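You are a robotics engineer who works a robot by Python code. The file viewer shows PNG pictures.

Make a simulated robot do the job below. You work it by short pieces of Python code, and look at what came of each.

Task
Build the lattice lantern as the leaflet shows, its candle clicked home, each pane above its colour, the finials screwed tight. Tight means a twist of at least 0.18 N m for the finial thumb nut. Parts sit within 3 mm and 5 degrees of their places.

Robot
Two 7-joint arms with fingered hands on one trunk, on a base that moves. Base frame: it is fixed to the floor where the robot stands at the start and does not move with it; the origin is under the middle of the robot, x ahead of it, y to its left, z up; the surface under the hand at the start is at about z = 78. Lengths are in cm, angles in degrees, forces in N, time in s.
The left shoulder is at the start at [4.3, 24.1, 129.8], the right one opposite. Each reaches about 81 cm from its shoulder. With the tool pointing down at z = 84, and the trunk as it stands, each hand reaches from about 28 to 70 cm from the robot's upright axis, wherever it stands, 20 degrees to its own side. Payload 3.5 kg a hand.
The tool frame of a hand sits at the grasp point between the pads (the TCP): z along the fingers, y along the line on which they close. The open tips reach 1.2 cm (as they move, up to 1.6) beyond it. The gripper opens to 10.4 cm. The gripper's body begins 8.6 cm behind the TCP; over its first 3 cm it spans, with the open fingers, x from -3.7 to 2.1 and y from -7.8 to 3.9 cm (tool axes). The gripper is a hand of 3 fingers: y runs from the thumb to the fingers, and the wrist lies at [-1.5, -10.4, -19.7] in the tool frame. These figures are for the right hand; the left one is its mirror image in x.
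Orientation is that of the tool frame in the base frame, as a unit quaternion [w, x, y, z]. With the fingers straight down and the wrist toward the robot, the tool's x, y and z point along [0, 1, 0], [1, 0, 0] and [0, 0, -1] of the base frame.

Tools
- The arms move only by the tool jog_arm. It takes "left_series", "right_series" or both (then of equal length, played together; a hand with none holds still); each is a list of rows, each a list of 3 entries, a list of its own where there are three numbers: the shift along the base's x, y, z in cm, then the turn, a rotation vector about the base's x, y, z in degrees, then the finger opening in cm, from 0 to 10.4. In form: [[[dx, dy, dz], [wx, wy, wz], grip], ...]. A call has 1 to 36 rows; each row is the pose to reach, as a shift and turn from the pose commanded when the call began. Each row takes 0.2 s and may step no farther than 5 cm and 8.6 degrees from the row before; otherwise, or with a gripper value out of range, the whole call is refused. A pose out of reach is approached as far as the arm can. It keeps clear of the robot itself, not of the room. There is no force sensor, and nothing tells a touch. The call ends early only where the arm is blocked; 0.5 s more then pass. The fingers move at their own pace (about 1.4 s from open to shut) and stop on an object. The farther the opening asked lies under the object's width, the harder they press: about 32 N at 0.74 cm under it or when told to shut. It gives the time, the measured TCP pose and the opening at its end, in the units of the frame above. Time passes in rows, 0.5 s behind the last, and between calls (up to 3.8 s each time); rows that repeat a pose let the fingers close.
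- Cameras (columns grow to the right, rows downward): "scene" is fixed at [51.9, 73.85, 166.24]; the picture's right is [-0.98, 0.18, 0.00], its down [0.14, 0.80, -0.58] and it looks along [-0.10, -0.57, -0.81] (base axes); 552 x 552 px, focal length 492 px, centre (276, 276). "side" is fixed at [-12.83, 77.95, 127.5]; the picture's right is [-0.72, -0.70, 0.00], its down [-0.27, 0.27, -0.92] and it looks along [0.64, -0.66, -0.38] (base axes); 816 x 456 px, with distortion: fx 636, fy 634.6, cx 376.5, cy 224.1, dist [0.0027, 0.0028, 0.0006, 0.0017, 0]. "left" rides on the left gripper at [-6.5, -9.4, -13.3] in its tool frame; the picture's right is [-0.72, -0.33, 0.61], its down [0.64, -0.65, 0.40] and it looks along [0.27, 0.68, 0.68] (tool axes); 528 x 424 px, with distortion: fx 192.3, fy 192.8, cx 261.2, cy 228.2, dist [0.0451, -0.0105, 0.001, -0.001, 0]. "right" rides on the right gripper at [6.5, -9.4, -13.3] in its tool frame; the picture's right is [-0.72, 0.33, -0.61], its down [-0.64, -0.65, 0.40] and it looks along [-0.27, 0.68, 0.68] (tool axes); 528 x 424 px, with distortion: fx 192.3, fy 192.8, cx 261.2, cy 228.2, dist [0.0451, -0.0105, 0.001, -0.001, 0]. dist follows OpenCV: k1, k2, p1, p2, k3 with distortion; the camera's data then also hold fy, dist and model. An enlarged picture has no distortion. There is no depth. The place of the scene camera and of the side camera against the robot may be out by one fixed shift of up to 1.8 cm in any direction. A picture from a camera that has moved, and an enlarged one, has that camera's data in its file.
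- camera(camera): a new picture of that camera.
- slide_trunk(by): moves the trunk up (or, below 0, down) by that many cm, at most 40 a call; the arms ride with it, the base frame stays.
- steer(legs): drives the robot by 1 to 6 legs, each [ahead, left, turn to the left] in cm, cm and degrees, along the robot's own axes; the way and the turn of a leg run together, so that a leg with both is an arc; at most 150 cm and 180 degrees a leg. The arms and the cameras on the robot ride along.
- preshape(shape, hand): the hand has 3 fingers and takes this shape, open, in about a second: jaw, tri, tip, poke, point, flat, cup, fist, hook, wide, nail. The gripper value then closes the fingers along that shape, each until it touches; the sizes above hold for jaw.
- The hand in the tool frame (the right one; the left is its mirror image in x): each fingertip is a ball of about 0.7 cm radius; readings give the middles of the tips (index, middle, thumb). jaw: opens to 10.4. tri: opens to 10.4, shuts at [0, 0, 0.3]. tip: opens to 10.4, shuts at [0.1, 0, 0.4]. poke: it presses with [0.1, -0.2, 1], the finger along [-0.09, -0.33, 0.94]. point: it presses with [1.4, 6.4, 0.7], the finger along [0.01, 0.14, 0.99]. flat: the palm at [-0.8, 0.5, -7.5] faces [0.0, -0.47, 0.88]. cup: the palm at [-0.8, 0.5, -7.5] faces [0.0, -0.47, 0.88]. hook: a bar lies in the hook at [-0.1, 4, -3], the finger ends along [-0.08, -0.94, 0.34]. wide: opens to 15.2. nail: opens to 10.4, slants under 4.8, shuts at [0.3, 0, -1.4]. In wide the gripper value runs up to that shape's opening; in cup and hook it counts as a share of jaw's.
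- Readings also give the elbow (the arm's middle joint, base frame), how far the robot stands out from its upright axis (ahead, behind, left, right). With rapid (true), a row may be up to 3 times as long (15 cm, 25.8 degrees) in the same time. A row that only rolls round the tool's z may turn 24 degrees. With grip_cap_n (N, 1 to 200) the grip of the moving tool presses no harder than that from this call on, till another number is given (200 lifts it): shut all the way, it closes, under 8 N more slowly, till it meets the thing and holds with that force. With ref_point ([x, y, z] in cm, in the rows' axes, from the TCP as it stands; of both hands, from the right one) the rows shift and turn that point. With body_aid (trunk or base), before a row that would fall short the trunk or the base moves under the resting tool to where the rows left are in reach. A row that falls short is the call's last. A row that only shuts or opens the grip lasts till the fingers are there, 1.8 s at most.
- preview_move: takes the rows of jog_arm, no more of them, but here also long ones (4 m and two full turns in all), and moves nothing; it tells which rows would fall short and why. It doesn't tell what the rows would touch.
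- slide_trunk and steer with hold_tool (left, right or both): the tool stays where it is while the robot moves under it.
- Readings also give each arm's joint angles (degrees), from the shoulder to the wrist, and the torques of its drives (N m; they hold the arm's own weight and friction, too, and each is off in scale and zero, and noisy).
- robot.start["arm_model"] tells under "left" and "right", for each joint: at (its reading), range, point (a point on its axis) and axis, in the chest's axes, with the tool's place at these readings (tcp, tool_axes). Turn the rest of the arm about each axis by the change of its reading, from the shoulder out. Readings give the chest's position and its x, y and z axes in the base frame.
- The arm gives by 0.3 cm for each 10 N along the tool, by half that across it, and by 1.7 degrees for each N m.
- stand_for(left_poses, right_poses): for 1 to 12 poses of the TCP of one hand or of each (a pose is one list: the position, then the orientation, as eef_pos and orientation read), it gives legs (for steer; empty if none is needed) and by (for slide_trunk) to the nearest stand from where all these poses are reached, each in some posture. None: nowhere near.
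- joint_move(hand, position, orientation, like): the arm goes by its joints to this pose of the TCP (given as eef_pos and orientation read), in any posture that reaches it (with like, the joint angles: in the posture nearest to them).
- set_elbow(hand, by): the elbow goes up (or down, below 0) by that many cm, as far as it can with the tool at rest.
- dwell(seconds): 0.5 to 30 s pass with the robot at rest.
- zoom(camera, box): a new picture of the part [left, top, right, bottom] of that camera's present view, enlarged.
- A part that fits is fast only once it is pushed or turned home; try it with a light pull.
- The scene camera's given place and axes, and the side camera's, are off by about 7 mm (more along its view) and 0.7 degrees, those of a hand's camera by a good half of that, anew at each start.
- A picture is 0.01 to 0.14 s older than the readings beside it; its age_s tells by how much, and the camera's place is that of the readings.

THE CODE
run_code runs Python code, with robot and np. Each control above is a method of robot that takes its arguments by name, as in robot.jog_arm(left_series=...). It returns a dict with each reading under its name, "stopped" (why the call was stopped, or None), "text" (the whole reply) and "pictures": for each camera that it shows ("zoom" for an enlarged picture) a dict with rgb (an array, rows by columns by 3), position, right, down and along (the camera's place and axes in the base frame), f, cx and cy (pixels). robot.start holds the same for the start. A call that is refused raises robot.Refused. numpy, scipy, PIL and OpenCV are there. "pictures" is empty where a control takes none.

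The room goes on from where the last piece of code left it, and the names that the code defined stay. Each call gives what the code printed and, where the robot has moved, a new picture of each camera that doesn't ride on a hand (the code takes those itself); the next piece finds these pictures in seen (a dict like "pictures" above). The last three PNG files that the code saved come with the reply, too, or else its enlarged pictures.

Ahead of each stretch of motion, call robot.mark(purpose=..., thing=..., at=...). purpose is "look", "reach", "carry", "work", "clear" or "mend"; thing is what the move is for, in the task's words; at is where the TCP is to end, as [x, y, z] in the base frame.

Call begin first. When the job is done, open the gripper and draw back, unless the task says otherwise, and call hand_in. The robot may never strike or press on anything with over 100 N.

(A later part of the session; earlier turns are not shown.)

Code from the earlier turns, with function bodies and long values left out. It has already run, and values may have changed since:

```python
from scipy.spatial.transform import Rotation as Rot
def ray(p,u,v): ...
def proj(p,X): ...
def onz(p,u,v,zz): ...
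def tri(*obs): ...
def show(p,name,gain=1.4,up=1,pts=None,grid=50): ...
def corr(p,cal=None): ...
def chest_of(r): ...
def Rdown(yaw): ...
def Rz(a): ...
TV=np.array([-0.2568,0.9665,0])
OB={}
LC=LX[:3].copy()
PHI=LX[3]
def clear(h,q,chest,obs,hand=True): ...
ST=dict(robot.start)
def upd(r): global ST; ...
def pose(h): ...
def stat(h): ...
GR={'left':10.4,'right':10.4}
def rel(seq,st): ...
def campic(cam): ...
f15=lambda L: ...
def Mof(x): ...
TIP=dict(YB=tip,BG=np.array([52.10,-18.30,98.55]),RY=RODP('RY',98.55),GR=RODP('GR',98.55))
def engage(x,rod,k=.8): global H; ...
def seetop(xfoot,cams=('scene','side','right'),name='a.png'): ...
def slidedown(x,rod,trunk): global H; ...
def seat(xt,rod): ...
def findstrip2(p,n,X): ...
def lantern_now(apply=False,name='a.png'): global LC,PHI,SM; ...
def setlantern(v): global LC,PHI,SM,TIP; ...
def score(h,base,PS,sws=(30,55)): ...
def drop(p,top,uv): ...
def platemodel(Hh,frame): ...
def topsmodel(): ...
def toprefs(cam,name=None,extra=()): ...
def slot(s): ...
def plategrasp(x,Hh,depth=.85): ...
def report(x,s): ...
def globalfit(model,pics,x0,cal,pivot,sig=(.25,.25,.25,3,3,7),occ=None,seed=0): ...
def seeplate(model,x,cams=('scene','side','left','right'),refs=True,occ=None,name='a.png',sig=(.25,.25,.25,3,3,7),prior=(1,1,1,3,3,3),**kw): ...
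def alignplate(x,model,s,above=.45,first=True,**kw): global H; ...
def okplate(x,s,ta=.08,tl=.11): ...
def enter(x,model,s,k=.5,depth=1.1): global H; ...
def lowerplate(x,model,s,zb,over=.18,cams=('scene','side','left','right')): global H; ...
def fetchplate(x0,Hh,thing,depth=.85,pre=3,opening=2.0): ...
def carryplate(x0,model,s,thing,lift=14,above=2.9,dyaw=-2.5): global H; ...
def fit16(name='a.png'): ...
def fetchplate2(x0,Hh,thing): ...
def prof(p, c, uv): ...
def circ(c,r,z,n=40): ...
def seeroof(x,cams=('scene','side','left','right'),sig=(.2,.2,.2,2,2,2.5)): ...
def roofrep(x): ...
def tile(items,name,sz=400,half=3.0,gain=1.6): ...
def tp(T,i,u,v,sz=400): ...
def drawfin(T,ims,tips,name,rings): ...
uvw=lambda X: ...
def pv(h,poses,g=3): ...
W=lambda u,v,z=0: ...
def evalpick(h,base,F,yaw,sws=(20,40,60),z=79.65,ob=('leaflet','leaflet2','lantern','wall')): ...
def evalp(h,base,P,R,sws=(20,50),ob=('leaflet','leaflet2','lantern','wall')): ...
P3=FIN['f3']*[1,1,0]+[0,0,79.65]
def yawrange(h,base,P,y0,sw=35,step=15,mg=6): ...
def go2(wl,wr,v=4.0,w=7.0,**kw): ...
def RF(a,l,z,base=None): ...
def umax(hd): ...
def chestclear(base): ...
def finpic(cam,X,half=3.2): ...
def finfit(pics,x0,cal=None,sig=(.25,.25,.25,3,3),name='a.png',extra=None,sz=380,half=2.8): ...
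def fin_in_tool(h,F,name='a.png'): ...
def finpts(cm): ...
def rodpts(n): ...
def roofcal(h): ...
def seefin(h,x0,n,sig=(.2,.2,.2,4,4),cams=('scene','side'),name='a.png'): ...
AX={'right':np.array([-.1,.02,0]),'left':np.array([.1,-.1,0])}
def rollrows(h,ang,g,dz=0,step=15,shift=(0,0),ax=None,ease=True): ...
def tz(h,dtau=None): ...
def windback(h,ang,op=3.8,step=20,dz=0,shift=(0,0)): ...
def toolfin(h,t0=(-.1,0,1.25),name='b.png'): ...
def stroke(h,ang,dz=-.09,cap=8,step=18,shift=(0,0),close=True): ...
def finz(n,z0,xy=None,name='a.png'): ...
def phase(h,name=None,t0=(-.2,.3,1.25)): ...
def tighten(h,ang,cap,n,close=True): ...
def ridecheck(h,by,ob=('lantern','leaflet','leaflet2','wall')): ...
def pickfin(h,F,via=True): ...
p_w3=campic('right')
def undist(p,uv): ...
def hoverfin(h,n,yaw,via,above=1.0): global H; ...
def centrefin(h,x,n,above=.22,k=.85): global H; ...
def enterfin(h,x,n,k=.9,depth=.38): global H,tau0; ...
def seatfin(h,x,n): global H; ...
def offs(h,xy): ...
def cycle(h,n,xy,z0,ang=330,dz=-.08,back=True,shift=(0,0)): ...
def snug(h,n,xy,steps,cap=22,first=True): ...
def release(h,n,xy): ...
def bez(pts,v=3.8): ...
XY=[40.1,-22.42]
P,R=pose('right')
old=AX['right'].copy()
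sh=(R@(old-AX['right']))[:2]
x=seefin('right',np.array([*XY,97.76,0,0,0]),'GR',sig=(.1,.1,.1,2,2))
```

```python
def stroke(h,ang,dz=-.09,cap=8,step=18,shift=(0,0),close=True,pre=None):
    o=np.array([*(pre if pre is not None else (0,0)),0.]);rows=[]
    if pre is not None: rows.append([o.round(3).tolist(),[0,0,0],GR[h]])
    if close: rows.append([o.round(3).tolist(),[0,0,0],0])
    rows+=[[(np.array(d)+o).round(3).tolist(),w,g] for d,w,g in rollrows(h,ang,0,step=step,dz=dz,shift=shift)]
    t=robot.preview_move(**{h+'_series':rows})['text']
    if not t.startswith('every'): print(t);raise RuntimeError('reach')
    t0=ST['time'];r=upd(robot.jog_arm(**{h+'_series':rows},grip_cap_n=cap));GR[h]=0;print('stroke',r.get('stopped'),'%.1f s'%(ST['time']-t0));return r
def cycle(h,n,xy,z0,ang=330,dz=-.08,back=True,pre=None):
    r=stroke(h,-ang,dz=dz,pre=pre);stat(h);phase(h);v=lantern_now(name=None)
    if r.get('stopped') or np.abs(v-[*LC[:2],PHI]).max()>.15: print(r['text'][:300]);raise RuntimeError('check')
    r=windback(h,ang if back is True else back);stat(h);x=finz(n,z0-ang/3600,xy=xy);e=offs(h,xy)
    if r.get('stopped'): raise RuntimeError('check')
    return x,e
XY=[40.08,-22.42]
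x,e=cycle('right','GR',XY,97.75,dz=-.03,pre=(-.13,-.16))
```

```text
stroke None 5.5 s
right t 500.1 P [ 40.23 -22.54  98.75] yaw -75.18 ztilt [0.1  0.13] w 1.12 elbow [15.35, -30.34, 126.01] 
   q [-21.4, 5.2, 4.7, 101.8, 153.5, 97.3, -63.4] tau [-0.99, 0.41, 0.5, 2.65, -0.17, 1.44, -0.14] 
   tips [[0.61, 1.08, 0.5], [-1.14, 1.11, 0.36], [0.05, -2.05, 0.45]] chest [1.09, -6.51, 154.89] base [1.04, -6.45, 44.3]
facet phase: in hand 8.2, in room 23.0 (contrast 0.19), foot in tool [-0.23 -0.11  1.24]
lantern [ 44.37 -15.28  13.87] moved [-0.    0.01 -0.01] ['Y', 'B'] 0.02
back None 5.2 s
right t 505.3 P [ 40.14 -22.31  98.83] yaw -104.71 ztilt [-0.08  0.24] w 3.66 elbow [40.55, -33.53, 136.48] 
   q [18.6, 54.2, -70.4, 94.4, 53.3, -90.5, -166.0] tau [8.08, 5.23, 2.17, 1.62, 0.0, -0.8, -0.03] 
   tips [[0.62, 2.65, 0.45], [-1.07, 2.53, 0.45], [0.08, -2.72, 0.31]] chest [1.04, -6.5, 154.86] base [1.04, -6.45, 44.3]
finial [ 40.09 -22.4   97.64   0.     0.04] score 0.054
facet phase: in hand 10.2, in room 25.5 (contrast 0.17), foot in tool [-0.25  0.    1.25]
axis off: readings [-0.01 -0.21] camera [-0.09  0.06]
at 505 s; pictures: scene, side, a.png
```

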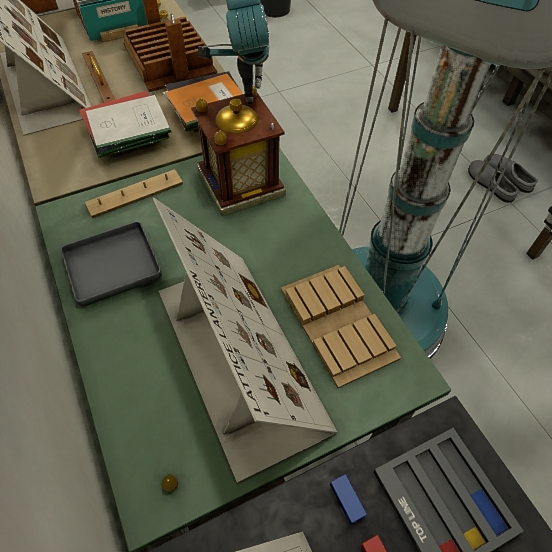

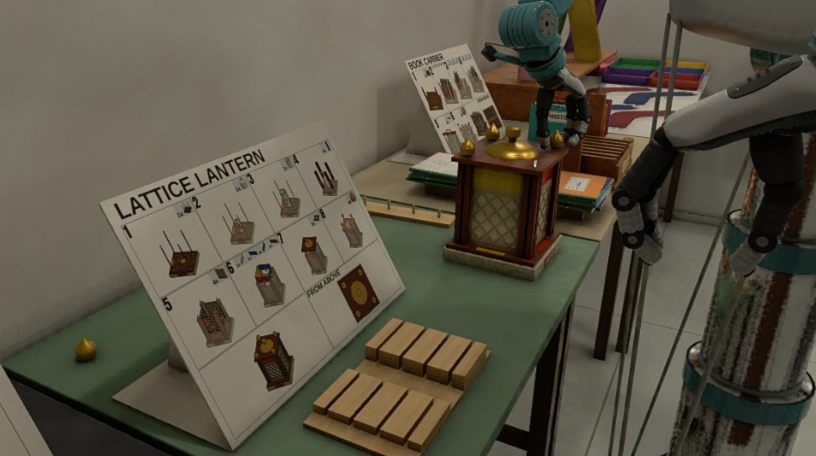

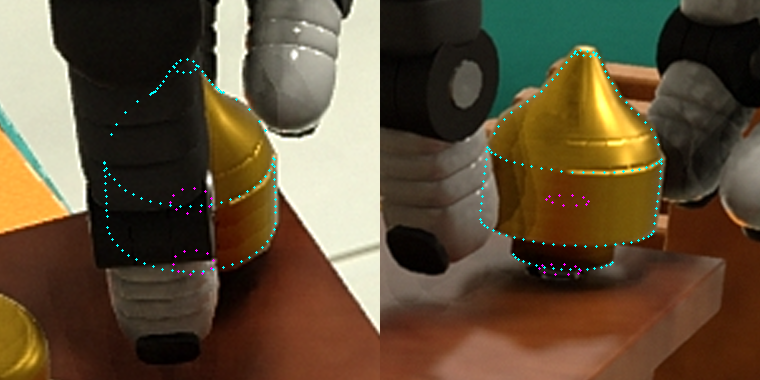

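```python
x,e=cycle('right','GR',XY,x[2],ang=340,dz=-.07)
x,e=cycle('right','GR',XY,x[2],ang=340,dz=-.05)
```

```text
stroke None 5.4 s
right t 510.7 P [ 40.01 -22.41  98.62] yaw -85.19 ztilt [ 0.01 -0.23] w 1.64 elbow [15.78, -28.26, 125.5] 
   q [-18.1, 3.2, 7.6, 99.4, 154.0, 101.8, -58.6] tau [1.64, 0.62, 1.03, 3.07, -0.37, 0.6, 0.0] 
   tips [[0.56, 1.26, 0.43], [-1.08, 1.03, 0.38], [0.01, -2.14, 0.19]] chest [1.03, -6.38, 154.88] base [1.04, -6.45, 44.3]
facet phase: in hand 12.0, in room 16.9 (contrast 0.19), foot in tool [-0.1  -0.05  1.25]
lantern [ 44.37 -15.28  13.88] moved [-0.    0.01 -0.  ] ['Y', 'B'] 0.02
back None 5.1 s
right t 515.8 P [ 40.15 -22.52  98.72] yaw -104.70 ztilt [ 0.1  -0.13] w 3.96 elbow [39.84, -33.62, 135.97] 
   q [18.0, 53.8, -69.6, 94.0, 52.7, -91.0, -166.1] tau [7.17, 4.38, 2.59, 1.36, 0.12, -0.78, 0.09] 
   tips [[0.61, 2.68, 0.38], [-1.1, 2.6, 0.41], [0.0, -2.74, 0.3]] chest [0.94, -6.34, 154.92] base [1.04, -6.45, 44.3]
finial [ 40.12 -22.41  97.54  -0.    -0.04] score 0.050
facet phase: in hand 0.7, in room 16.0 (contrast 0.16), foot in tool [-0.22 -0.11  1.25]
axis off: readings [-0.02  0.  ] camera [-0.03  0.16]
stroke None 5.8 s
right t 521.6 P [ 40.18 -22.55  98.68] yaw -85.19 ztilt [0.11 0.  ] w 1.81 elbow [15.79, -28.56, 125.34] 
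   q [-18.1, 3.4, 7.5, 99.3, 154.4, 101.7, -58.3] tau [0.73, 0.38, 0.67, 3.06, -0.13, 1.33, -0.14] 
   tips [[0.62, 1.18, 0.42], [-1.1, 0.98, 0.41], [-0.03, -2.11, 0.23]] chest [1.04, -6.4, 154.9] base [1.04, -6.45, 44.3]
facet phase: in hand 6.3, in room 11.1 (contrast 0.16), foot in tool [-0.13 -0.16  1.24]
lantern [ 44.38 -15.28  13.89] moved [-0.  0.  0.] ['Y', 'B'] 0.02
back None 5.1 s
right t 526.7 P [ 40.04 -22.67  98.72] yaw -104.70 ztilt [-0.24 -0.08] w 3.85 elbow [40.44, -33.94, 136.12] 
   q [17.7, 54.0, -69.6, 94.4, 52.8, -90.7, -166.1] tau [7.46, 4.7, 2.29, 1.2, 0.11, -0.73, -0.02] 
   tips [[0.59, 2.57, 0.51], [-1.15, 2.57, 0.41], [-0.02, -2.69, 0.3]] chest [1.01, -6.49, 154.94] base [1.04, -6.45, 44.3]
finial [ 40.11 -22.39  97.47   0.03  -0.04] score 0.048
facet phase: in hand 23.9, in room 9.2 (contrast 0.17), foot in tool [-0.01 -0.27  1.25]
axis off: readings [0.09 0.15] camera [0.21 0.27]
at 527 s; pictures: scene, side, a.png
```

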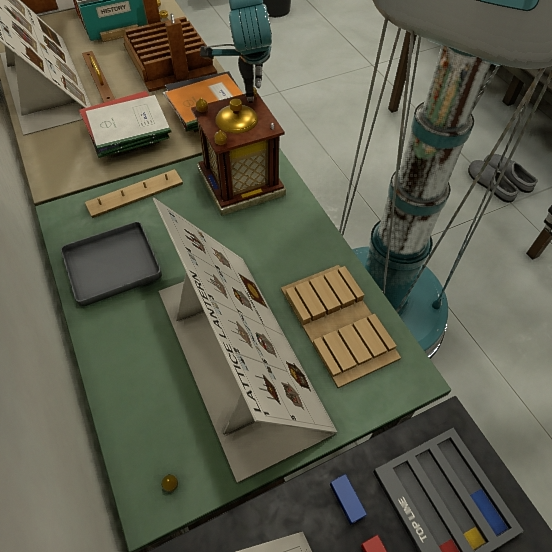

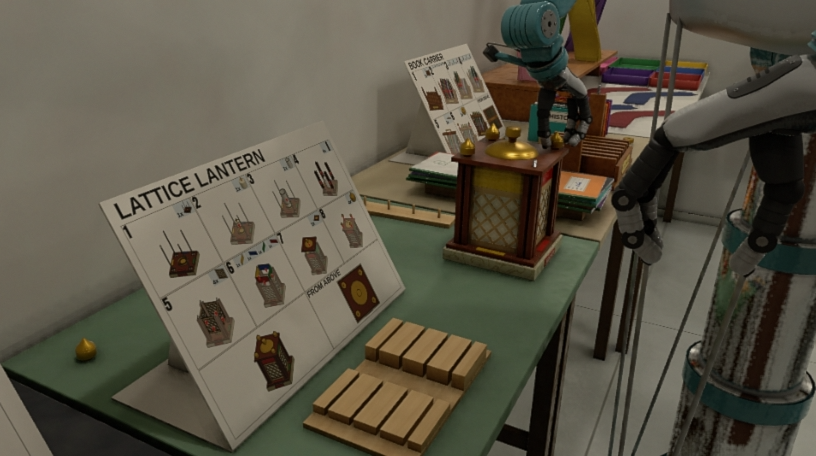

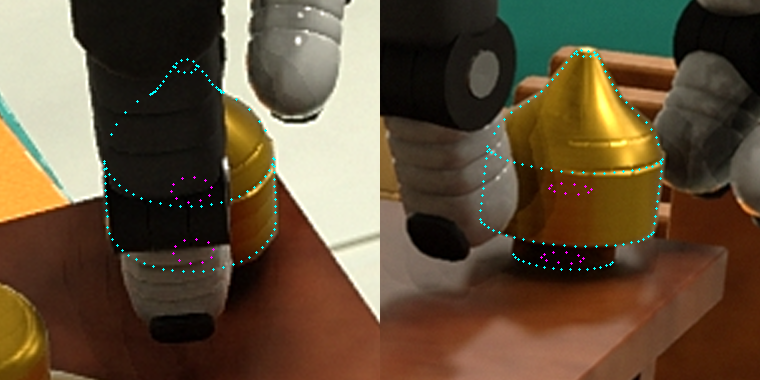

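```python
w0,_=phase('right');R0=pose('right')[1]
r=stroke('right',-200,dz=-.02,cap=15,step=16,pre=(.1,.14));print(r.get('stopped'));w1,t=phase('right');stat('right')
da=Rot.from_matrix(pose('right')[1]@R0.T).as_rotvec(degrees=True)[2];print('lag mod 30: %.1f'%((w1-w0-da)%30));finz('GR',97.42,xy=XY);lantern_now(name=None)
```

```text
facet phase: in hand 24.3, in room 9.6 (contrast 0.18), foot in tool [-0.05 -0.24  1.25]
stroke None 4.9 s
None
facet phase: in hand 21.6, in room 16.4 (contrast 0.21), foot in tool [-0.05 -0.05  1.26]
right t 531.6 P [ 40.38 -21.97  98.77] yaw 54.83 ztilt [-0.01  0.36] w 1.58 elbow [30.08, -46.99, 141.3] 
   q [-43.9, 58.7, -19.1, 101.9, 143.7, 13.5, -93.8] tau [-4.45, 4.26, 0.95, 2.04, 0.04, -0.32, 0.11] 
   tips [[0.59, 1.4, 0.41], [-1.28, 0.96, 0.42], [0.1, -2.04, 0.22]] chest [1.06, -6.45, 154.98] base [1.04, -6.45, 44.3]
lag mod 30: 27.2
finial [ 40.09 -22.41  97.39  -0.04   0.03] score 0.041
lantern [ 44.37 -15.28  13.88] moved [-0.    0.   -0.01] ['Y', 'B'] 0.02
at 532 s; pictures: scene, side, a.png
```

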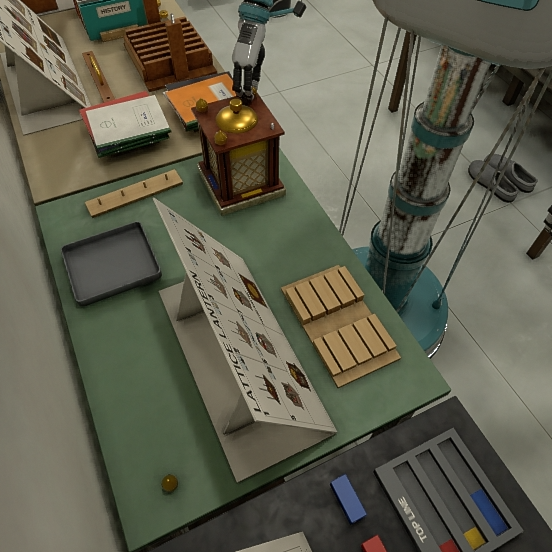

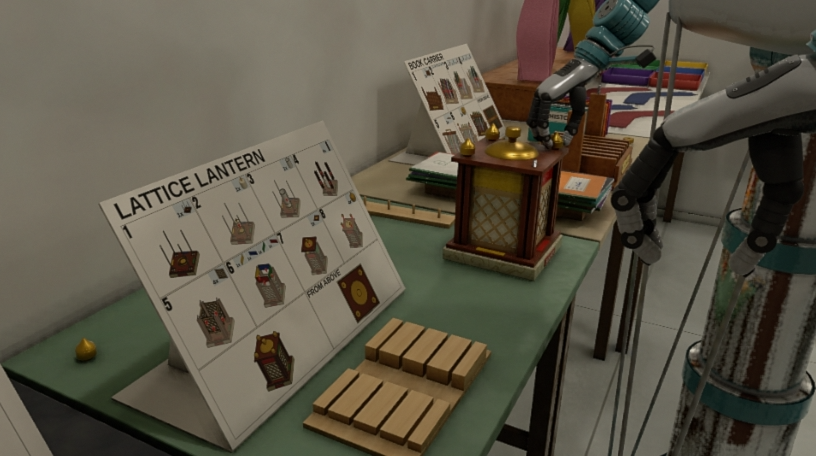

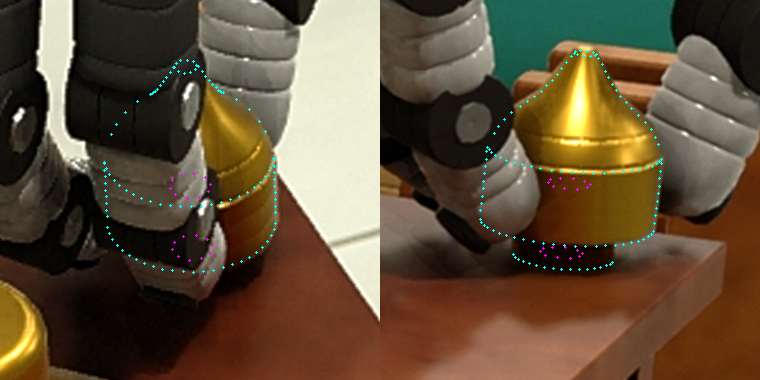

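```python
r=stroke('right',-45,dz=0,cap=22,step=12,shift=(-.06,-.1));phase('right');stat('right');v=lantern_now(name=None)
if np.abs(v-[*LC[:2],PHI]).max()<.15:
    try: snug('right','GR',XY,[20,20,20,20],first=False)
    except RuntimeError as e: print('stopped:',e)
```

```text
stroke None 1.6 s
facet phase: in hand 6.0, in room 16.0 (contrast 0.17), foot in tool [-0.05  0.    1.25]
right t 533.2 P [ 40.28 -22.28  98.57] yaw 9.98 ztilt [0.31 0.19] w 1.51 elbow [24.06, -45.92, 136.21] 
   q [-42.7, 43.4, -16.6, 109.3, 153.1, 48.4, -84.0] tau [-3.73, 3.05, 1.19, 3.72, -0.16, -0.23, 0.23] 
   tips [[0.83, 1.2, 0.26], [-1.25, 0.95, 0.3], [-0.29, -1.9, 0.23]] chest [1.22, -6.41, 154.96] base [1.04, -6.45, 44.3]
lantern [ 44.38 -15.28  13.89] moved [-0.  0.  0.] ['Y', 'B'] 0.02
facet phase: in hand 6.2, in room 16.2 (contrast 0.17), foot in tool [-0.05  0.01  1.25]
stroke None 0.9 s
facet phase: in hand 10.5, in room 0.8 (contrast 0.18), foot in tool [-0.06 -0.01  1.25]
lantern [ 44.38 -15.28  13.89] moved [-0.  0.  0.] ['Y', 'B'] 0.02
>> hand turned -19.7, lag 4.3 [[0.83, 1.2, 0.26], [-1.25, 0.95, 0.3], [0.21, -1.96, 0.16]] [-3.88, 2.01, 0.84, 3.27, -0.02, 0.55, 0.1] [-39.8, 33.5, -13.3, 110.2, 155.0, 61.9, -80.9] [ 40.25 -22.27  98.59]
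stroke None 1.1 s
facet phase: in hand 24.7, in room 24.9 (contrast 0.17), foot in tool [-0.27 -0.02  1.24]
lantern [ 44.37 -15.28  13.88] moved [-0.  0. -0.] ['Y', 'B'] 0.02
>> hand turned -20.1, lag 14.2 [[0.8, 1.08, 0.29], [-1.0, 1.11, 0.34], [-0.04, -1.88, 0.17]] [-5.06, 1.39, 0.53, 2.47, 0.12, 1.18, 0.03] [-34.8, 24.3, -10.1, 109.1, 155.4, 75.0, -75.9] [ 40.41 -22.28  98.7 ]
finial [ 40.11 -22.37  97.41  -0.02   0.07] score 0.044
at 535 s; pictures: scene, side, a.png
```

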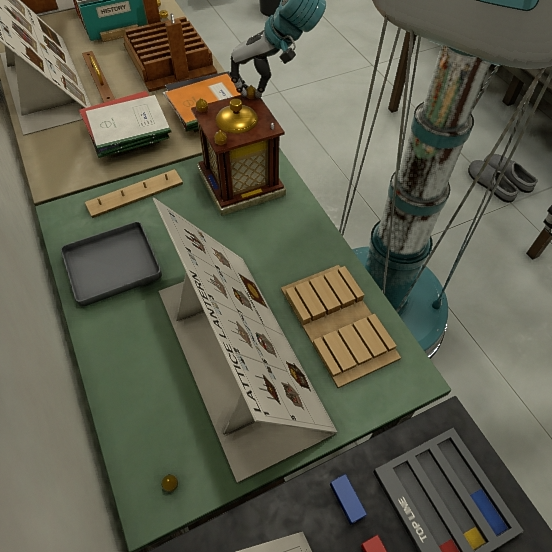

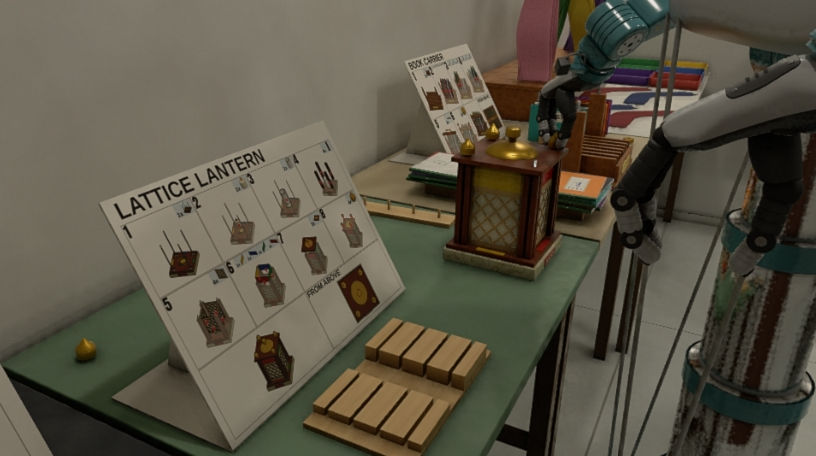

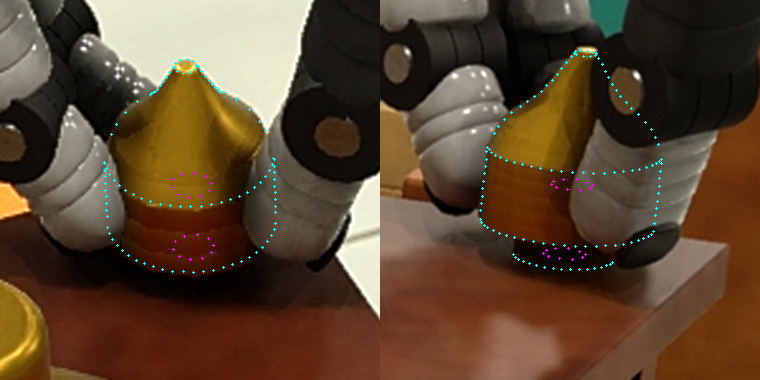

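```python
snug('right','GR',XY,[20],first=False);stat('right')
```

```text
facet phase: in hand 25.1, in room 25.3 (contrast 0.17), foot in tool [-0.27 -0.01  1.25]
stroke None 0.8 s
facet phase: in hand 1.9, in room 12.7 (contrast 0.16), foot in tool [-0.28 -0.1   1.25]
lantern [ 44.37 -15.28  13.89] moved [-0.  0.  0.] ['Y', 'B'] 0.02
>> hand turned -19.3, lag 6.7 [[0.78, 1.07, 0.25], [-1.04, 1.21, 0.4], [-0.3, -1.93, 0.23]] [-3.91, 0.49, 0.42, 2.82, 0.25, 1.24, 0.11] [-29.6, 13.4, -2.9, 106.8, 154.1, 84.8, -73.4] [ 40.47 -22.23  98.75]
finial [ 40.1  -22.38  97.39  -0.02   0.06] score 0.045
right t 536.0 P [ 40.47 -22.23  98.75] yaw -49.14 ztilt [0.03 0.25] w 1.51 elbow [15.37, -35.51, 127.61] 
   q [-29.6, 13.4, -2.9, 106.8, 154.1, 84.8, -73.4] tau [-3.91, 0.49, 0.42, 2.82, 0.25, 1.24, 0.11] 
   tips [[0.78, 1.07, 0.25], [-1.04, 1.21, 0.4], [-0.3, -1.93, 0.23]] chest [1.19, -6.58, 154.74] base [1.04, -6.45, 44.3]
at 536 s; pictures: scene, side, a.png
```

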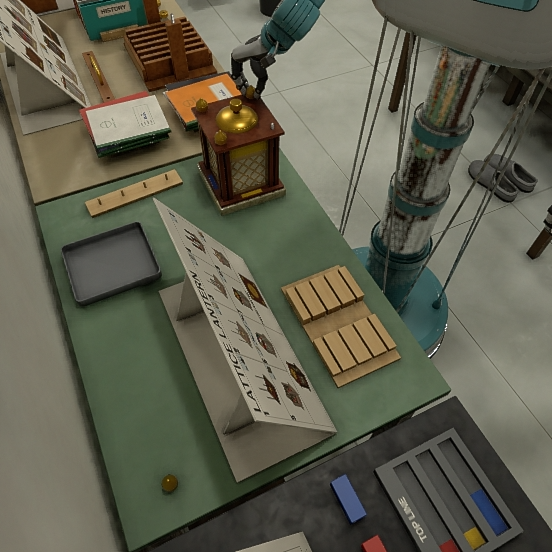

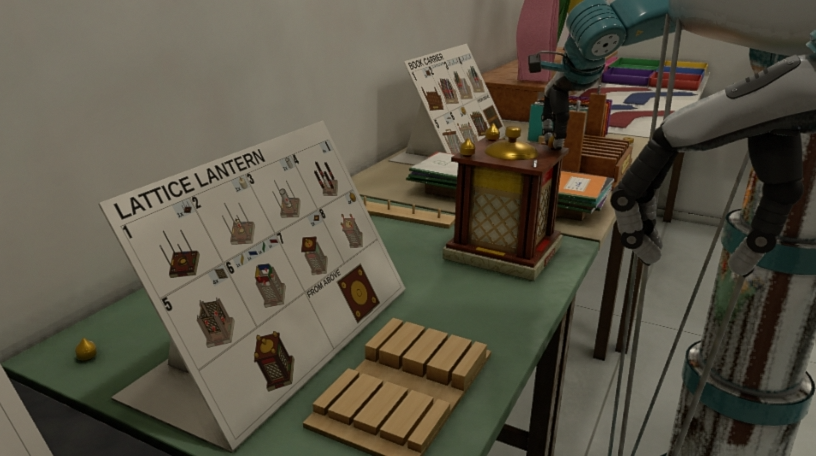

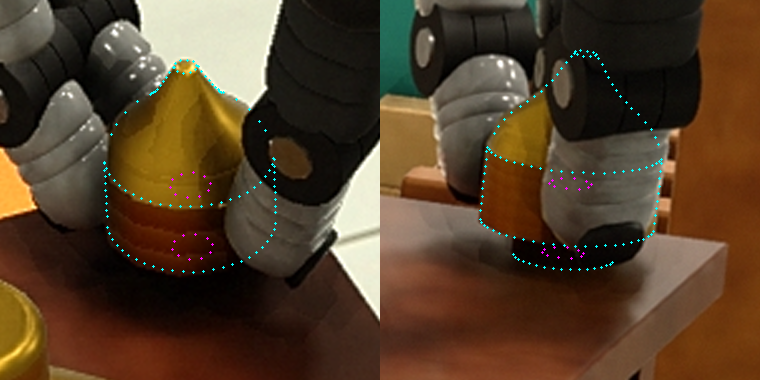

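```python
w0,_=phase('right');R0=pose('right')[1]
r=stroke('right',-20,dz=0,cap=24,step=11,shift=(-.15,-.1),close=False);w1,_=phase('right');da=Rot.from_matrix(pose('right')[1]@R0.T).as_rotvec(degrees=True)[2]
print('>> hand %.1f lag %.1f'%(da,(w1-w0-da+6)%30-6));stat('right');v=lantern_now(name=None)
if np.abs(v-[*LC[:2],PHI]).max()<.15:
    try: snug('right','GR',XY,[18],cap=24,first=False)
    except RuntimeError as e: print('stopped:',e)
```

```text
facet phase: in hand 2.0, in room 12.9 (contrast 0.16), foot in tool [-0.27 -0.1   1.24]
stroke None 1.0 s
facet phase: in hand 12.1, in room 2.4 (contrast 0.17), foot in tool [ 0.1  -0.27  1.25]
>> hand -20.6 lag 10.1
right t 537.0 P [ 40.01 -22.63  98.72] yaw -69.72 ztilt [-0.13  0.09] w 1.52 elbow [14.95, -31.38, 126.24] 
   q [-23.5, 6.2, 3.3, 103.1, 153.2, 94.6, -66.0] tau [2.3, 0.77, 0.91, 3.93, -0.24, 0.09, 0.39] 
   tips [[0.66, 1.08, 0.28], [-0.93, 0.88, 0.35], [0.09, -2.09, 0.14]] chest [1.05, -6.44, 154.92] base [1.03, -6.46, 44.3]
lantern [ 44.36 -15.3   13.72] moved [-0.01 -0.01 -0.16] ['Y', 'B'] 0.02
at 537 s; pictures: scene, side, 2823_zoom.png, 2827_zoom.png, 2829_zoom.png
```

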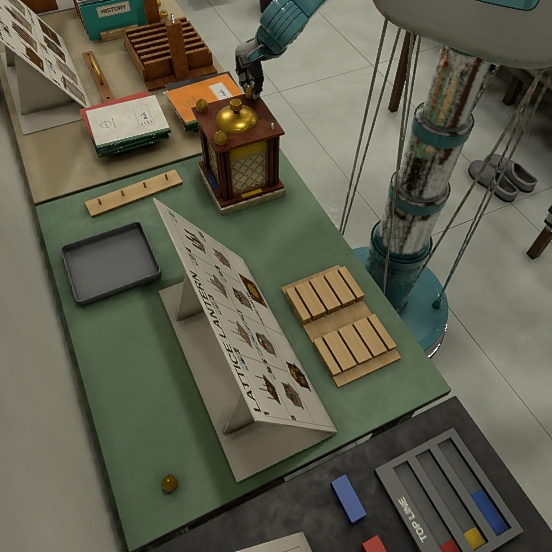

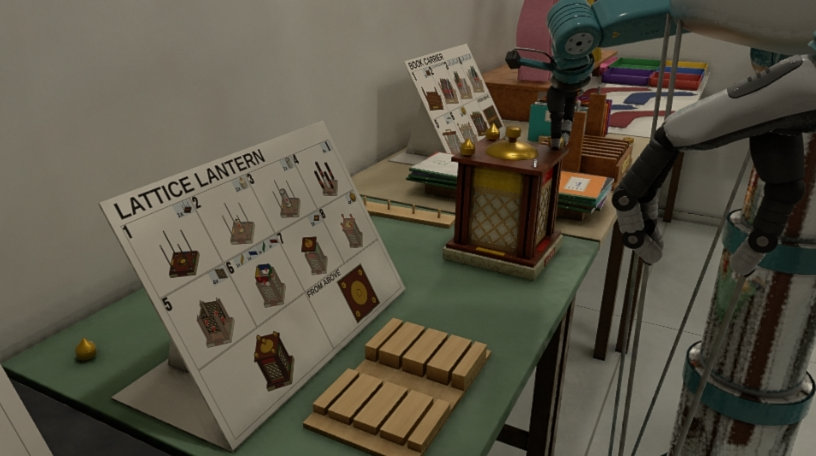

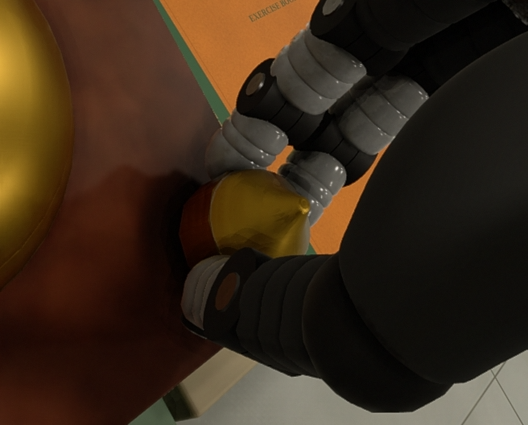

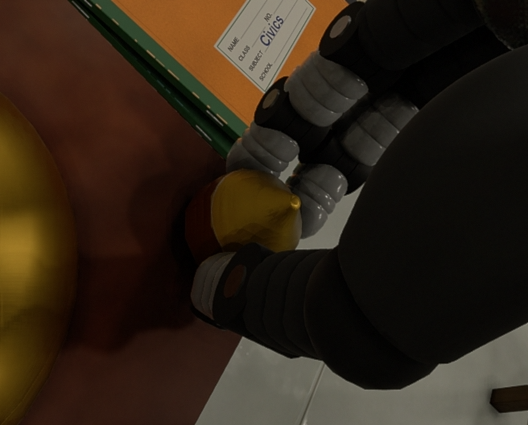

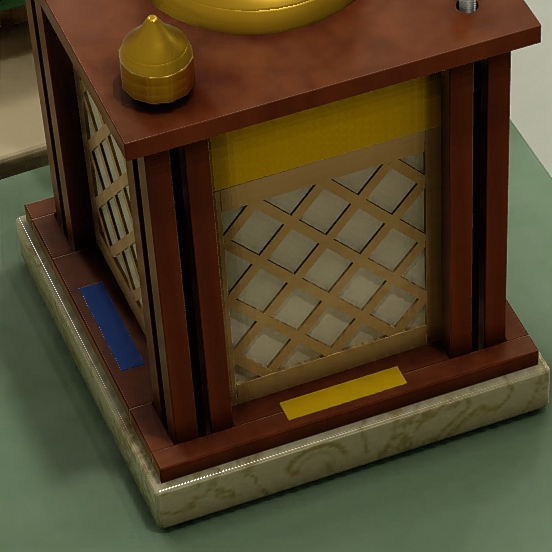

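```python
release('right','GR',XY)
```

```text
right t 538.5 P [ 40.02 -22.58  98.74] yaw -70.08 ztilt [0. 0.] w 3.88 elbow [15.03, -31.04, 126.15] 
   q [-23.4, 6.1, 3.4, 103.1, 153.2, 94.9, -65.9] tau [0.65, 1.84, 1.19, 3.89, -0.47, 0.24, 0.0] 
   tips [[0.54, 2.6, 0.4], [-1.12, 2.6, 0.4], [-0.04, -2.69, 0.29]] chest [1.08, -6.41, 154.91] base [1.04, -6.45, 44.3]
load [ 1.65 -1.07 -0.28  0.04  0.23 -0.15  0.39] wrench on tool [-0.69 -2.2   1.22  0.12  0.04  0.47]
facet phase: in hand 16.1, in room 6.0 (contrast 0.18), foot in tool [ 0.08 -0.17  1.25]
finial [ 40.09 -22.43  97.37  -0.    -0.05] score 0.045
lantern [ 44.36 -15.29  13.72] moved [-0.01 -0.01 -0.17] ['Y', 'B'] 0.02
at 538 s; pictures: scene, side, a.png
```

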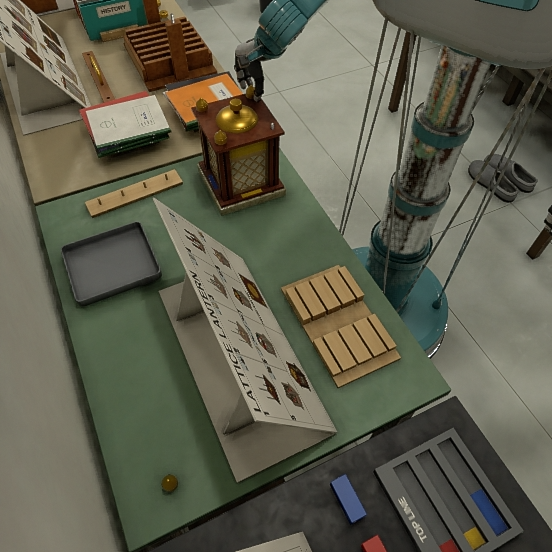

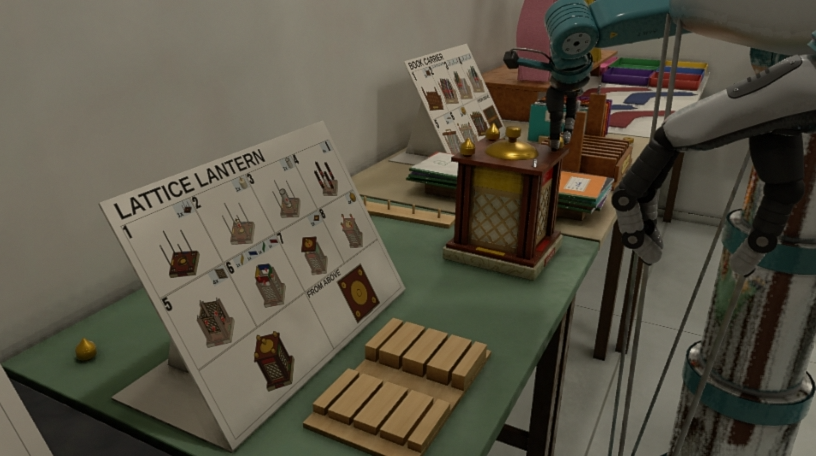

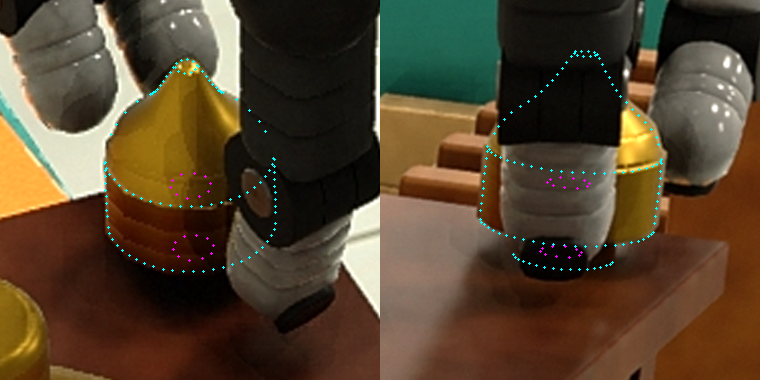

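```python
setlantern(lantern_now(name=None))
c=corr(p_w3);pts=[W(62.9,37.9,104.7),W(62.9,-4,104.7),W(63.1,51.5,102.5),W(48.1,51.5,76.5),W(47.8,37.9,78.3),W(63.1,93.5,102.5)]
show(p_w3,'a.png',up=2,pts=proj(c,np.array(pts)))
sc=campic('scene');show(sc,'b.png',up=1.5,pts=proj(corr(sc),np.array(pts[:5])))
sd=campic('side');show(sd,'c.png',up=1.2,pts=proj(corr(sd),np.array(pts[:5])))
print('floor things',[onz(corr(sc),*uv,0).round(0) for uv in[(475,165),(515,200),(533,256),(393,110)]])
out=[]
for u,v in((5,12),(6,19),(4,23),(2,27.5),(.4,35)):
  for hd in(-25,-40,-55):
    for dz in(-10,-6,-2,2):
      b=W(u,v);base=(b[0],b[1],hd,dz)
      for yaw in(-65,-50,-35):
            o=evalp('left',base,P3,Rdown(yaw),sws=(45,75,105),ob=('leaflet','leaflet2'))
            if o and min(x_[3] for x_ in o)>24: out.append((min(x_[0] for x_ in o),u,v,hd,dz,yaw,o))
out.sort(key=lambda a:-a[0])
for a in out[:12]: print(a)
```

```text
lantern [ 44.36 -15.29  13.72] moved [-0.01 -0.01 -0.16] ['Y', 'B'] 0.02
floor things [array([-77., -87.,   0.]), array([-86., -62.,   0.]), array([-79., -31.,   0.]), array([ -50., -135.,    0.])]
(2.1, 0.4, 35, -55, -6, -65, [(2.1, 'leaflet', 28, 30), (2.2, 'leaflet2', 28, 30), (2.6, 'leaflet2', 24, 30)])
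(2.1, 0.4, 35, -55, -2, -50, [(2.2, 'leaflet', 33, 35), (2.1, 'leaflet2', 33, 35), (2.5, 'leaflet2', 25, 35)])
(1.9, 2, 27.5, -25, -6, -50, [(2.2, 'leaflet2', 25, 27), (1.9, 'leaflet2', 25, 27), (2.1, 'leaflet2', 24, 27)])
(1.7, 4, 23, -40, -6, -35, [(1.7, 'leaflet', 55, 66), (1.7, 'leaflet2', 50, 66), (1.7, 'leaflet2', 42, 66)])
(1.7, 2, 27.5, -40, -2, -35, [(1.7, 'leaflet', 47, 49), (2.0, 'leaflet2', 47, 49), (2.3, 'leaflet2', 37, 49)])
(1.6, 6, 19, -25, -6, -35, [(1.8, 'leaflet', 56, 62), (1.6, 'leaflet2', 60, 62), (1.7, 'leaflet2', 47, 62)])
(1.6, 2, 27.5, -40, -2, -50, [(1.6, 'leaflet', 29, 31), (2.2, 'leaflet', 29, 31), (2.4, 'leaflet', 25, 31)])
(1.6, 0.4, 35, -55, -2, -35, [(2.1, 'leaflet', 49, 51), (1.6, 'leaflet2', 49, 51), (1.9, 'leaflet2', 42, 51)])
(1.5, 4, 23, -25, -2, -35, [(1.5, 'leaflet', 40, 42), (2.2, 'leaflet', 40, 42), (2.3, 'leaflet', 34, 42)])
(1.5, 2, 27.5, -40, -6, -65, [(1.5, 'leaflet', 25, 27), (2.1, 'leaflet', 25, 27), (2.3, 'leaflet', 23, 27)])
(1.5, 2, 27.5, -55, -10, -35, [(1.5, 'leaflet', 46, 70), (1.7, 'leaflet2', 26, 70), (1.6, 'leaflet2', 6, 70)])
(1.4, 6, 19, -25, -6, -50, [(2.1, 'leaflet', 48, 50), (1.4, 'leaflet2', 48, 50), (1.8, 'leaflet2', 31, 50)])
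at 538 s; pictures: a.png, b.png, c.png
```

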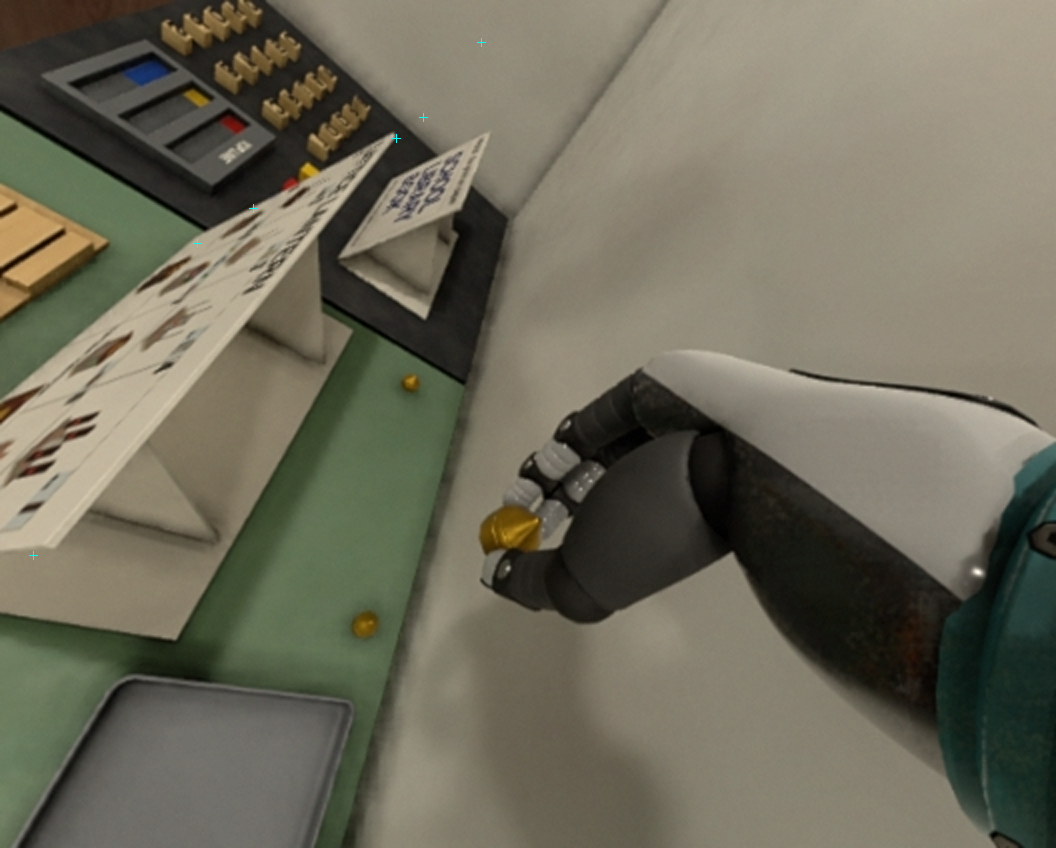

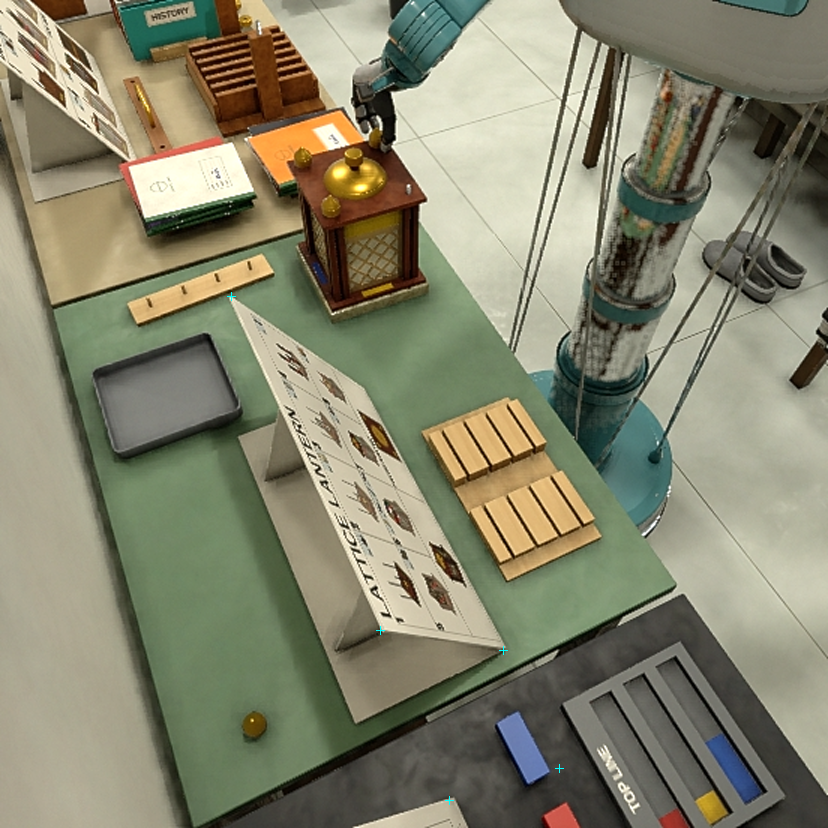

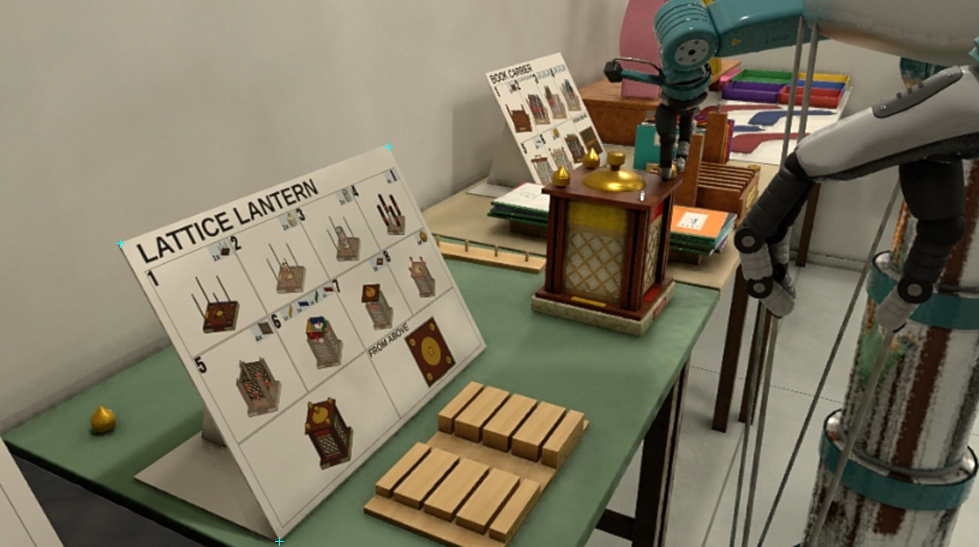

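```python
h2=lambda u,v:((u+.5)/2-.5,(v+.5)/2-.5);cs=corr(sc);cd=corr(sd)
Xf,e=tri((cs,*f15([(457,799)])[0]),(c,*h2(341,258)));print('foot',uvw(Xf),e)
print('back plate corner',uvw(onz(c,*h2(427,318),Xf[2])))
o,d=ray(c,*h2(459,209));vf=uvw(Xf)[1];TVv=np.array([*TV[:2],0]);t=(vf-o@TVv)/(d@TVv);Xt=o+t*d;print('top near',uvw(Xt))
o,d=ray(c,*h2(490,132));t=(Xt[2]-o[2])/d[2];print('top far',uvw(o+t*d))
print('in side view',proj(cd,np.array([Xf,Xf*.5+Xt*.5,Xt]))*1.2)
print('dark table level',[uvw(onz(c,*h2(463,384),z)) for z in(76.5,78.15)])
```

```text
foot [60.3 49.7 79.4] [0.29, 0.29]
back plate corner [75.5 49.2 79.4]
top near [71.3 49.7 97.7]
top far [70.9 79.2 97.7]
in side view [[ 73.42 565.91]
 [ 11.32 458.51]
 [-52.79 347.81]]
dark table level [array([86. , 42.7, 76.5]), array([85.4, 41. , 78.2])]
at 538 s; pictures: none, as the robot has not moved
```

```python
print('dark table front corner',uvw(onz(cs,*f15([(683,595)])[0],79)),'green',uvw(onz(cs,*f15([(676,588)])[0],78.15)))
pts=[]
for v in np.arange(49.2,80,1.):
    for t in np.linspace(0,1,24): pts.append(W(60+11.4*t,v,79+19.2*t))
    for u in np.arange(60,76,1.5): pts.append(W(u,v,79.6))
for t in np.linspace(0,1,12):
    for u in np.linspace(60+9*t,75-6*t,8): pts.append(W(u,54,79+15*t))
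OB['leaflet2']=np.array(pts)
out=[]
for u,v in((5,12),(6,19),(4,23),(2,27.5),(.4,35),(.4,42)):
  for hd in(-25,-40,-55,-70):
    for dz in(-10,-6,-2,2):
      b=W(u,v);base=(b[0],b[1],hd,dz)
      for yaw in(-55,-42,-30,-15):
            o=evalp('left',base,P3,Rdown(yaw),sws=(25,55,90),ob=('leaflet','leaflet2'))
            if o and min(x_[3] for x_ in o)>24: out.append((min(x_[0] for x_ in o),min(x_[0] for x_ in o[1:]),u,v,hd,dz,yaw,o))
out.sort(key=lambda a:-a[0])
for a in out[:10]: print(a)
out.sort(key=lambda a:-a[1])
for a in out[:8]: print(a)
```

```text
dark table front corner [24.7 41.5 79. ] green [24.5 40.2 78.2]
(2.1, 2.1, 0.4, 35, -25, -10, -30, [(2.1, 'leaflet', 22, 52), (2.1, 'leaflet', 50, 52), (2.1, 'leaflet', 50, 52)])
(2.1, 2.1, 0.4, 35, -25, -6, -30, [(2.1, 'leaflet', 36, 38), (2.1, 'leaflet', 36, 38), (2.1, 'leaflet', 36, 38)])
(2.1, 2.1, 0.4, 35, -40, -10, -30, [(2.1, 'leaflet', 49, 68), (2.1, 'leaflet', 62, 68), (2.1, 'leaflet', 66, 68)])
(2.1, 2.1, 0.4, 35, -40, -6, -30, [(2.1, 'leaflet', 56, 59), (2.1, 'leaflet', 57, 59), (2.1, 'leaflet', 57, 59)])
(2.1, 2.1, 0.4, 42, -25, -10, -30, [(2.1, 'leaflet', 41, 43), (2.1, 'leaflet', 41, 43), (2.1, 'leaflet', 41, 43)])
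(2.1, 2.1, 0.4, 42, -40, -6, -30, [(2.1, 'leaflet', 53, 55), (2.1, 'leaflet', 53, 55), (2.1, 'leaflet', 53, 55)])
(2.1, 2.1, 0.4, 42, -40, -2, -30, [(2.1, 'leaflet', 38, 40), (2.1, 'leaflet', 38, 40), (2.1, 'leaflet', 38, 40)])
(2.1, 2.1, 0.4, 42, -55, -6, -30, [(2.1, 'leaflet', 54, 65), (2.1, 'leaflet', 59, 65), (2.1, 'leaflet', 48, 65)])
(2.1, 2.1, 0.4, 42, -55, -2, -30, [(2.1, 'leaflet', 53, 55), (2.1, 'leaflet', 53, 55), (2.1, 'leaflet', 53, 55)])
(1.9, 2.1, 2, 27.5, -25, -10, -30, [(1.9, 'leaflet', 27, 62), (2.1, 'leaflet', 60, 62), (2.1, 'leaflet', 60, 62)])
(2.1, 2.1, 0.4, 35, -25, -10, -30, [(2.1, 'leaflet', 22, 52), (2.1, 'leaflet', 50, 52), (2.1, 'leaflet', 50, 52)])
(2.1, 2.1, 0.4, 35, -25, -6, -30, [(2.1, 'leaflet', 36, 38), (2.1, 'leaflet', 36, 38), (2.1, 'leaflet', 36, 38)])
(2.1, 2.1, 0.4, 35, -40, -10, -30, [(2.1, 'leaflet', 49, 68), (2.1, 'leaflet', 62, 68), (2.1, 'leaflet', 66, 68)])
(2.1, 2.1, 0.4, 35, -40, -6, -30, [(2.1, 'leaflet', 56, 59), (2.1, 'leaflet', 57, 59), (2.1, 'leaflet', 57, 59)])
(2.1, 2.1, 0.4, 42, -25, -10, -30, [(2.1, 'leaflet', 41, 43), (2.1, 'leaflet', 41, 43), (2.1, 'leaflet', 41, 43)])
(2.1, 2.1, 0.4, 42, -40, -6, -30, [(2.1, 'leaflet', 53, 55), (2.1, 'leaflet', 53, 55), (2.1, 'leaflet', 53, 55)])
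(2.1, 2.1, 0.4, 42, -40, -2, -30, [(2.1, 'leaflet', 38, 40), (2.1, 'leaflet', 38, 40), (2.1, 'leaflet', 38, 40)])
(2.1, 2.1, 0.4, 42, -55, -6, -30, [(2.1, 'leaflet', 54, 65), (2.1, 'leaflet', 59, 65), (2.1, 'leaflet', 48, 65)])
at 538 s; pictures: none, as the robot has not moved
```

```python
out=[]
for u,v,hd in((2,27.5,-35),(1,31,-40),(.3,35,-40),(.3,38,-45)):
  b=W(u,v)
  for dz in(-6,-3):
    for yaw in(-52,-44,-36):
      for du,dv in((1,0),(2.5,0),(2.5,-1.2)):
        worst=(9,'');ok=True
        for up,off in((29,1),(18,1),(14,1),(10.5,1),(7,1),(4,1),(0,1),(-4.8,0)):
            d=dz+max(up,0);Pq=P3+W(du*off,dv*off,4.8+up)
            o=evalp('left',(b[0],b[1],hd,d),Pq,Rdown(yaw),sws=(30,75),ob=('leaflet','leaflet2','wall'))
            if not o or min(x_[3] for x_ in o)<20: ok=False;break
            m=min(o)
            if m[0]<worst[0]: worst=(m[0],m[1],up)
        if ok: out.append((worst,u,v,hd,dz,yaw,du,dv,o[0][3]))
out.sort(key=lambda a:-a[0][0])
for a in out[:12]: print(a)
```

```text
((1.8, 'leaflet', -4.8), 1, 31, -40, -3, -36, 2.5, 0, 48)
((1.7, 'leaflet2', -4.8), 0.3, 35, -40, -3, -36, 2.5, 0, 44)
((1.7, 'leaflet', 0), 0.3, 35, -40, -3, -36, 2.5, -1.2, 44)
((1.6, 'leaflet2', -4.8), 2, 27.5, -35, -6, -36, 2.5, 0, 57)
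((1.6, 'leaflet2', -4.8), 1, 31, -40, -6, -36, 2.5, 0, 57)
((1.6, 'leaflet2', -4.8), 0.3, 38, -45, -3, -36, 2.5, 0, 48)
((1.6, 'leaflet2', -4.8), 0.3, 38, -45, -3, -36, 2.5, -1.2, 48)
((1.5, 'leaflet', -4.8), 2, 27.5, -35, -3, -36, 2.5, 0, 48)
((1.5, 'leaflet2', -4.8), 0.3, 35, -40, -6, -36, 2.5, 0, 54)
((1.5, 'leaflet2', -4.8), 0.3, 35, -40, -6, -36, 2.5, -1.2, 54)
((1.4, 'leaflet2', -4.8), 0.3, 38, -45, -6, -36, 2.5, 0, 57)
((1.4, 'leaflet2', -4.8), 0.3, 38, -45, -6, -36, 2.5, -1.2, 57)
at 538 s; pictures: none, as the robot has not moved
```

```python
P,R=pose('right');b=ST['robot x, y, heading'];Pe=RF(24,-33,108)
seq=[(P+[0,0,z],R,3.8) for z in(.8,2.2,3.8)]
B,s=bez([P+[0,0,3.8],P+[0,0,9.5],Pe],v=1.0);ang=110;print(len(B))
seq+=[(p,Rz(ang*t)@R,3.8) for p,t in zip(B,s)];rows=rel(seq,(P,R));print(np.abs(np.diff([r_[1][2] for r_ in rows])).max())
t=robot.preview_move(right_series=rows)['text'];print(t,Pe,uvw(Pe))
```

```text
14
8.731000000000009
right hand would fall short: row 13, 14 (row 13: joint 5 at its end (1 is at the shoulder); short by 1.1 cm and 8.0 degrees; another posture of the arm reaches the last pose; with body_aid the robot looks for a place from which the rows are in reach)
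right fingertips at the last pose, as now bent (base frame): [[42.8, -11.1, 107.6], [43.9, -12.4, 107.6], [39.1, -15.0, 107.7]] [ 41.26 -13.31 108.  ] [ 36.5 -23.5 108. ]
at 538 s; pictures: scene, side
```

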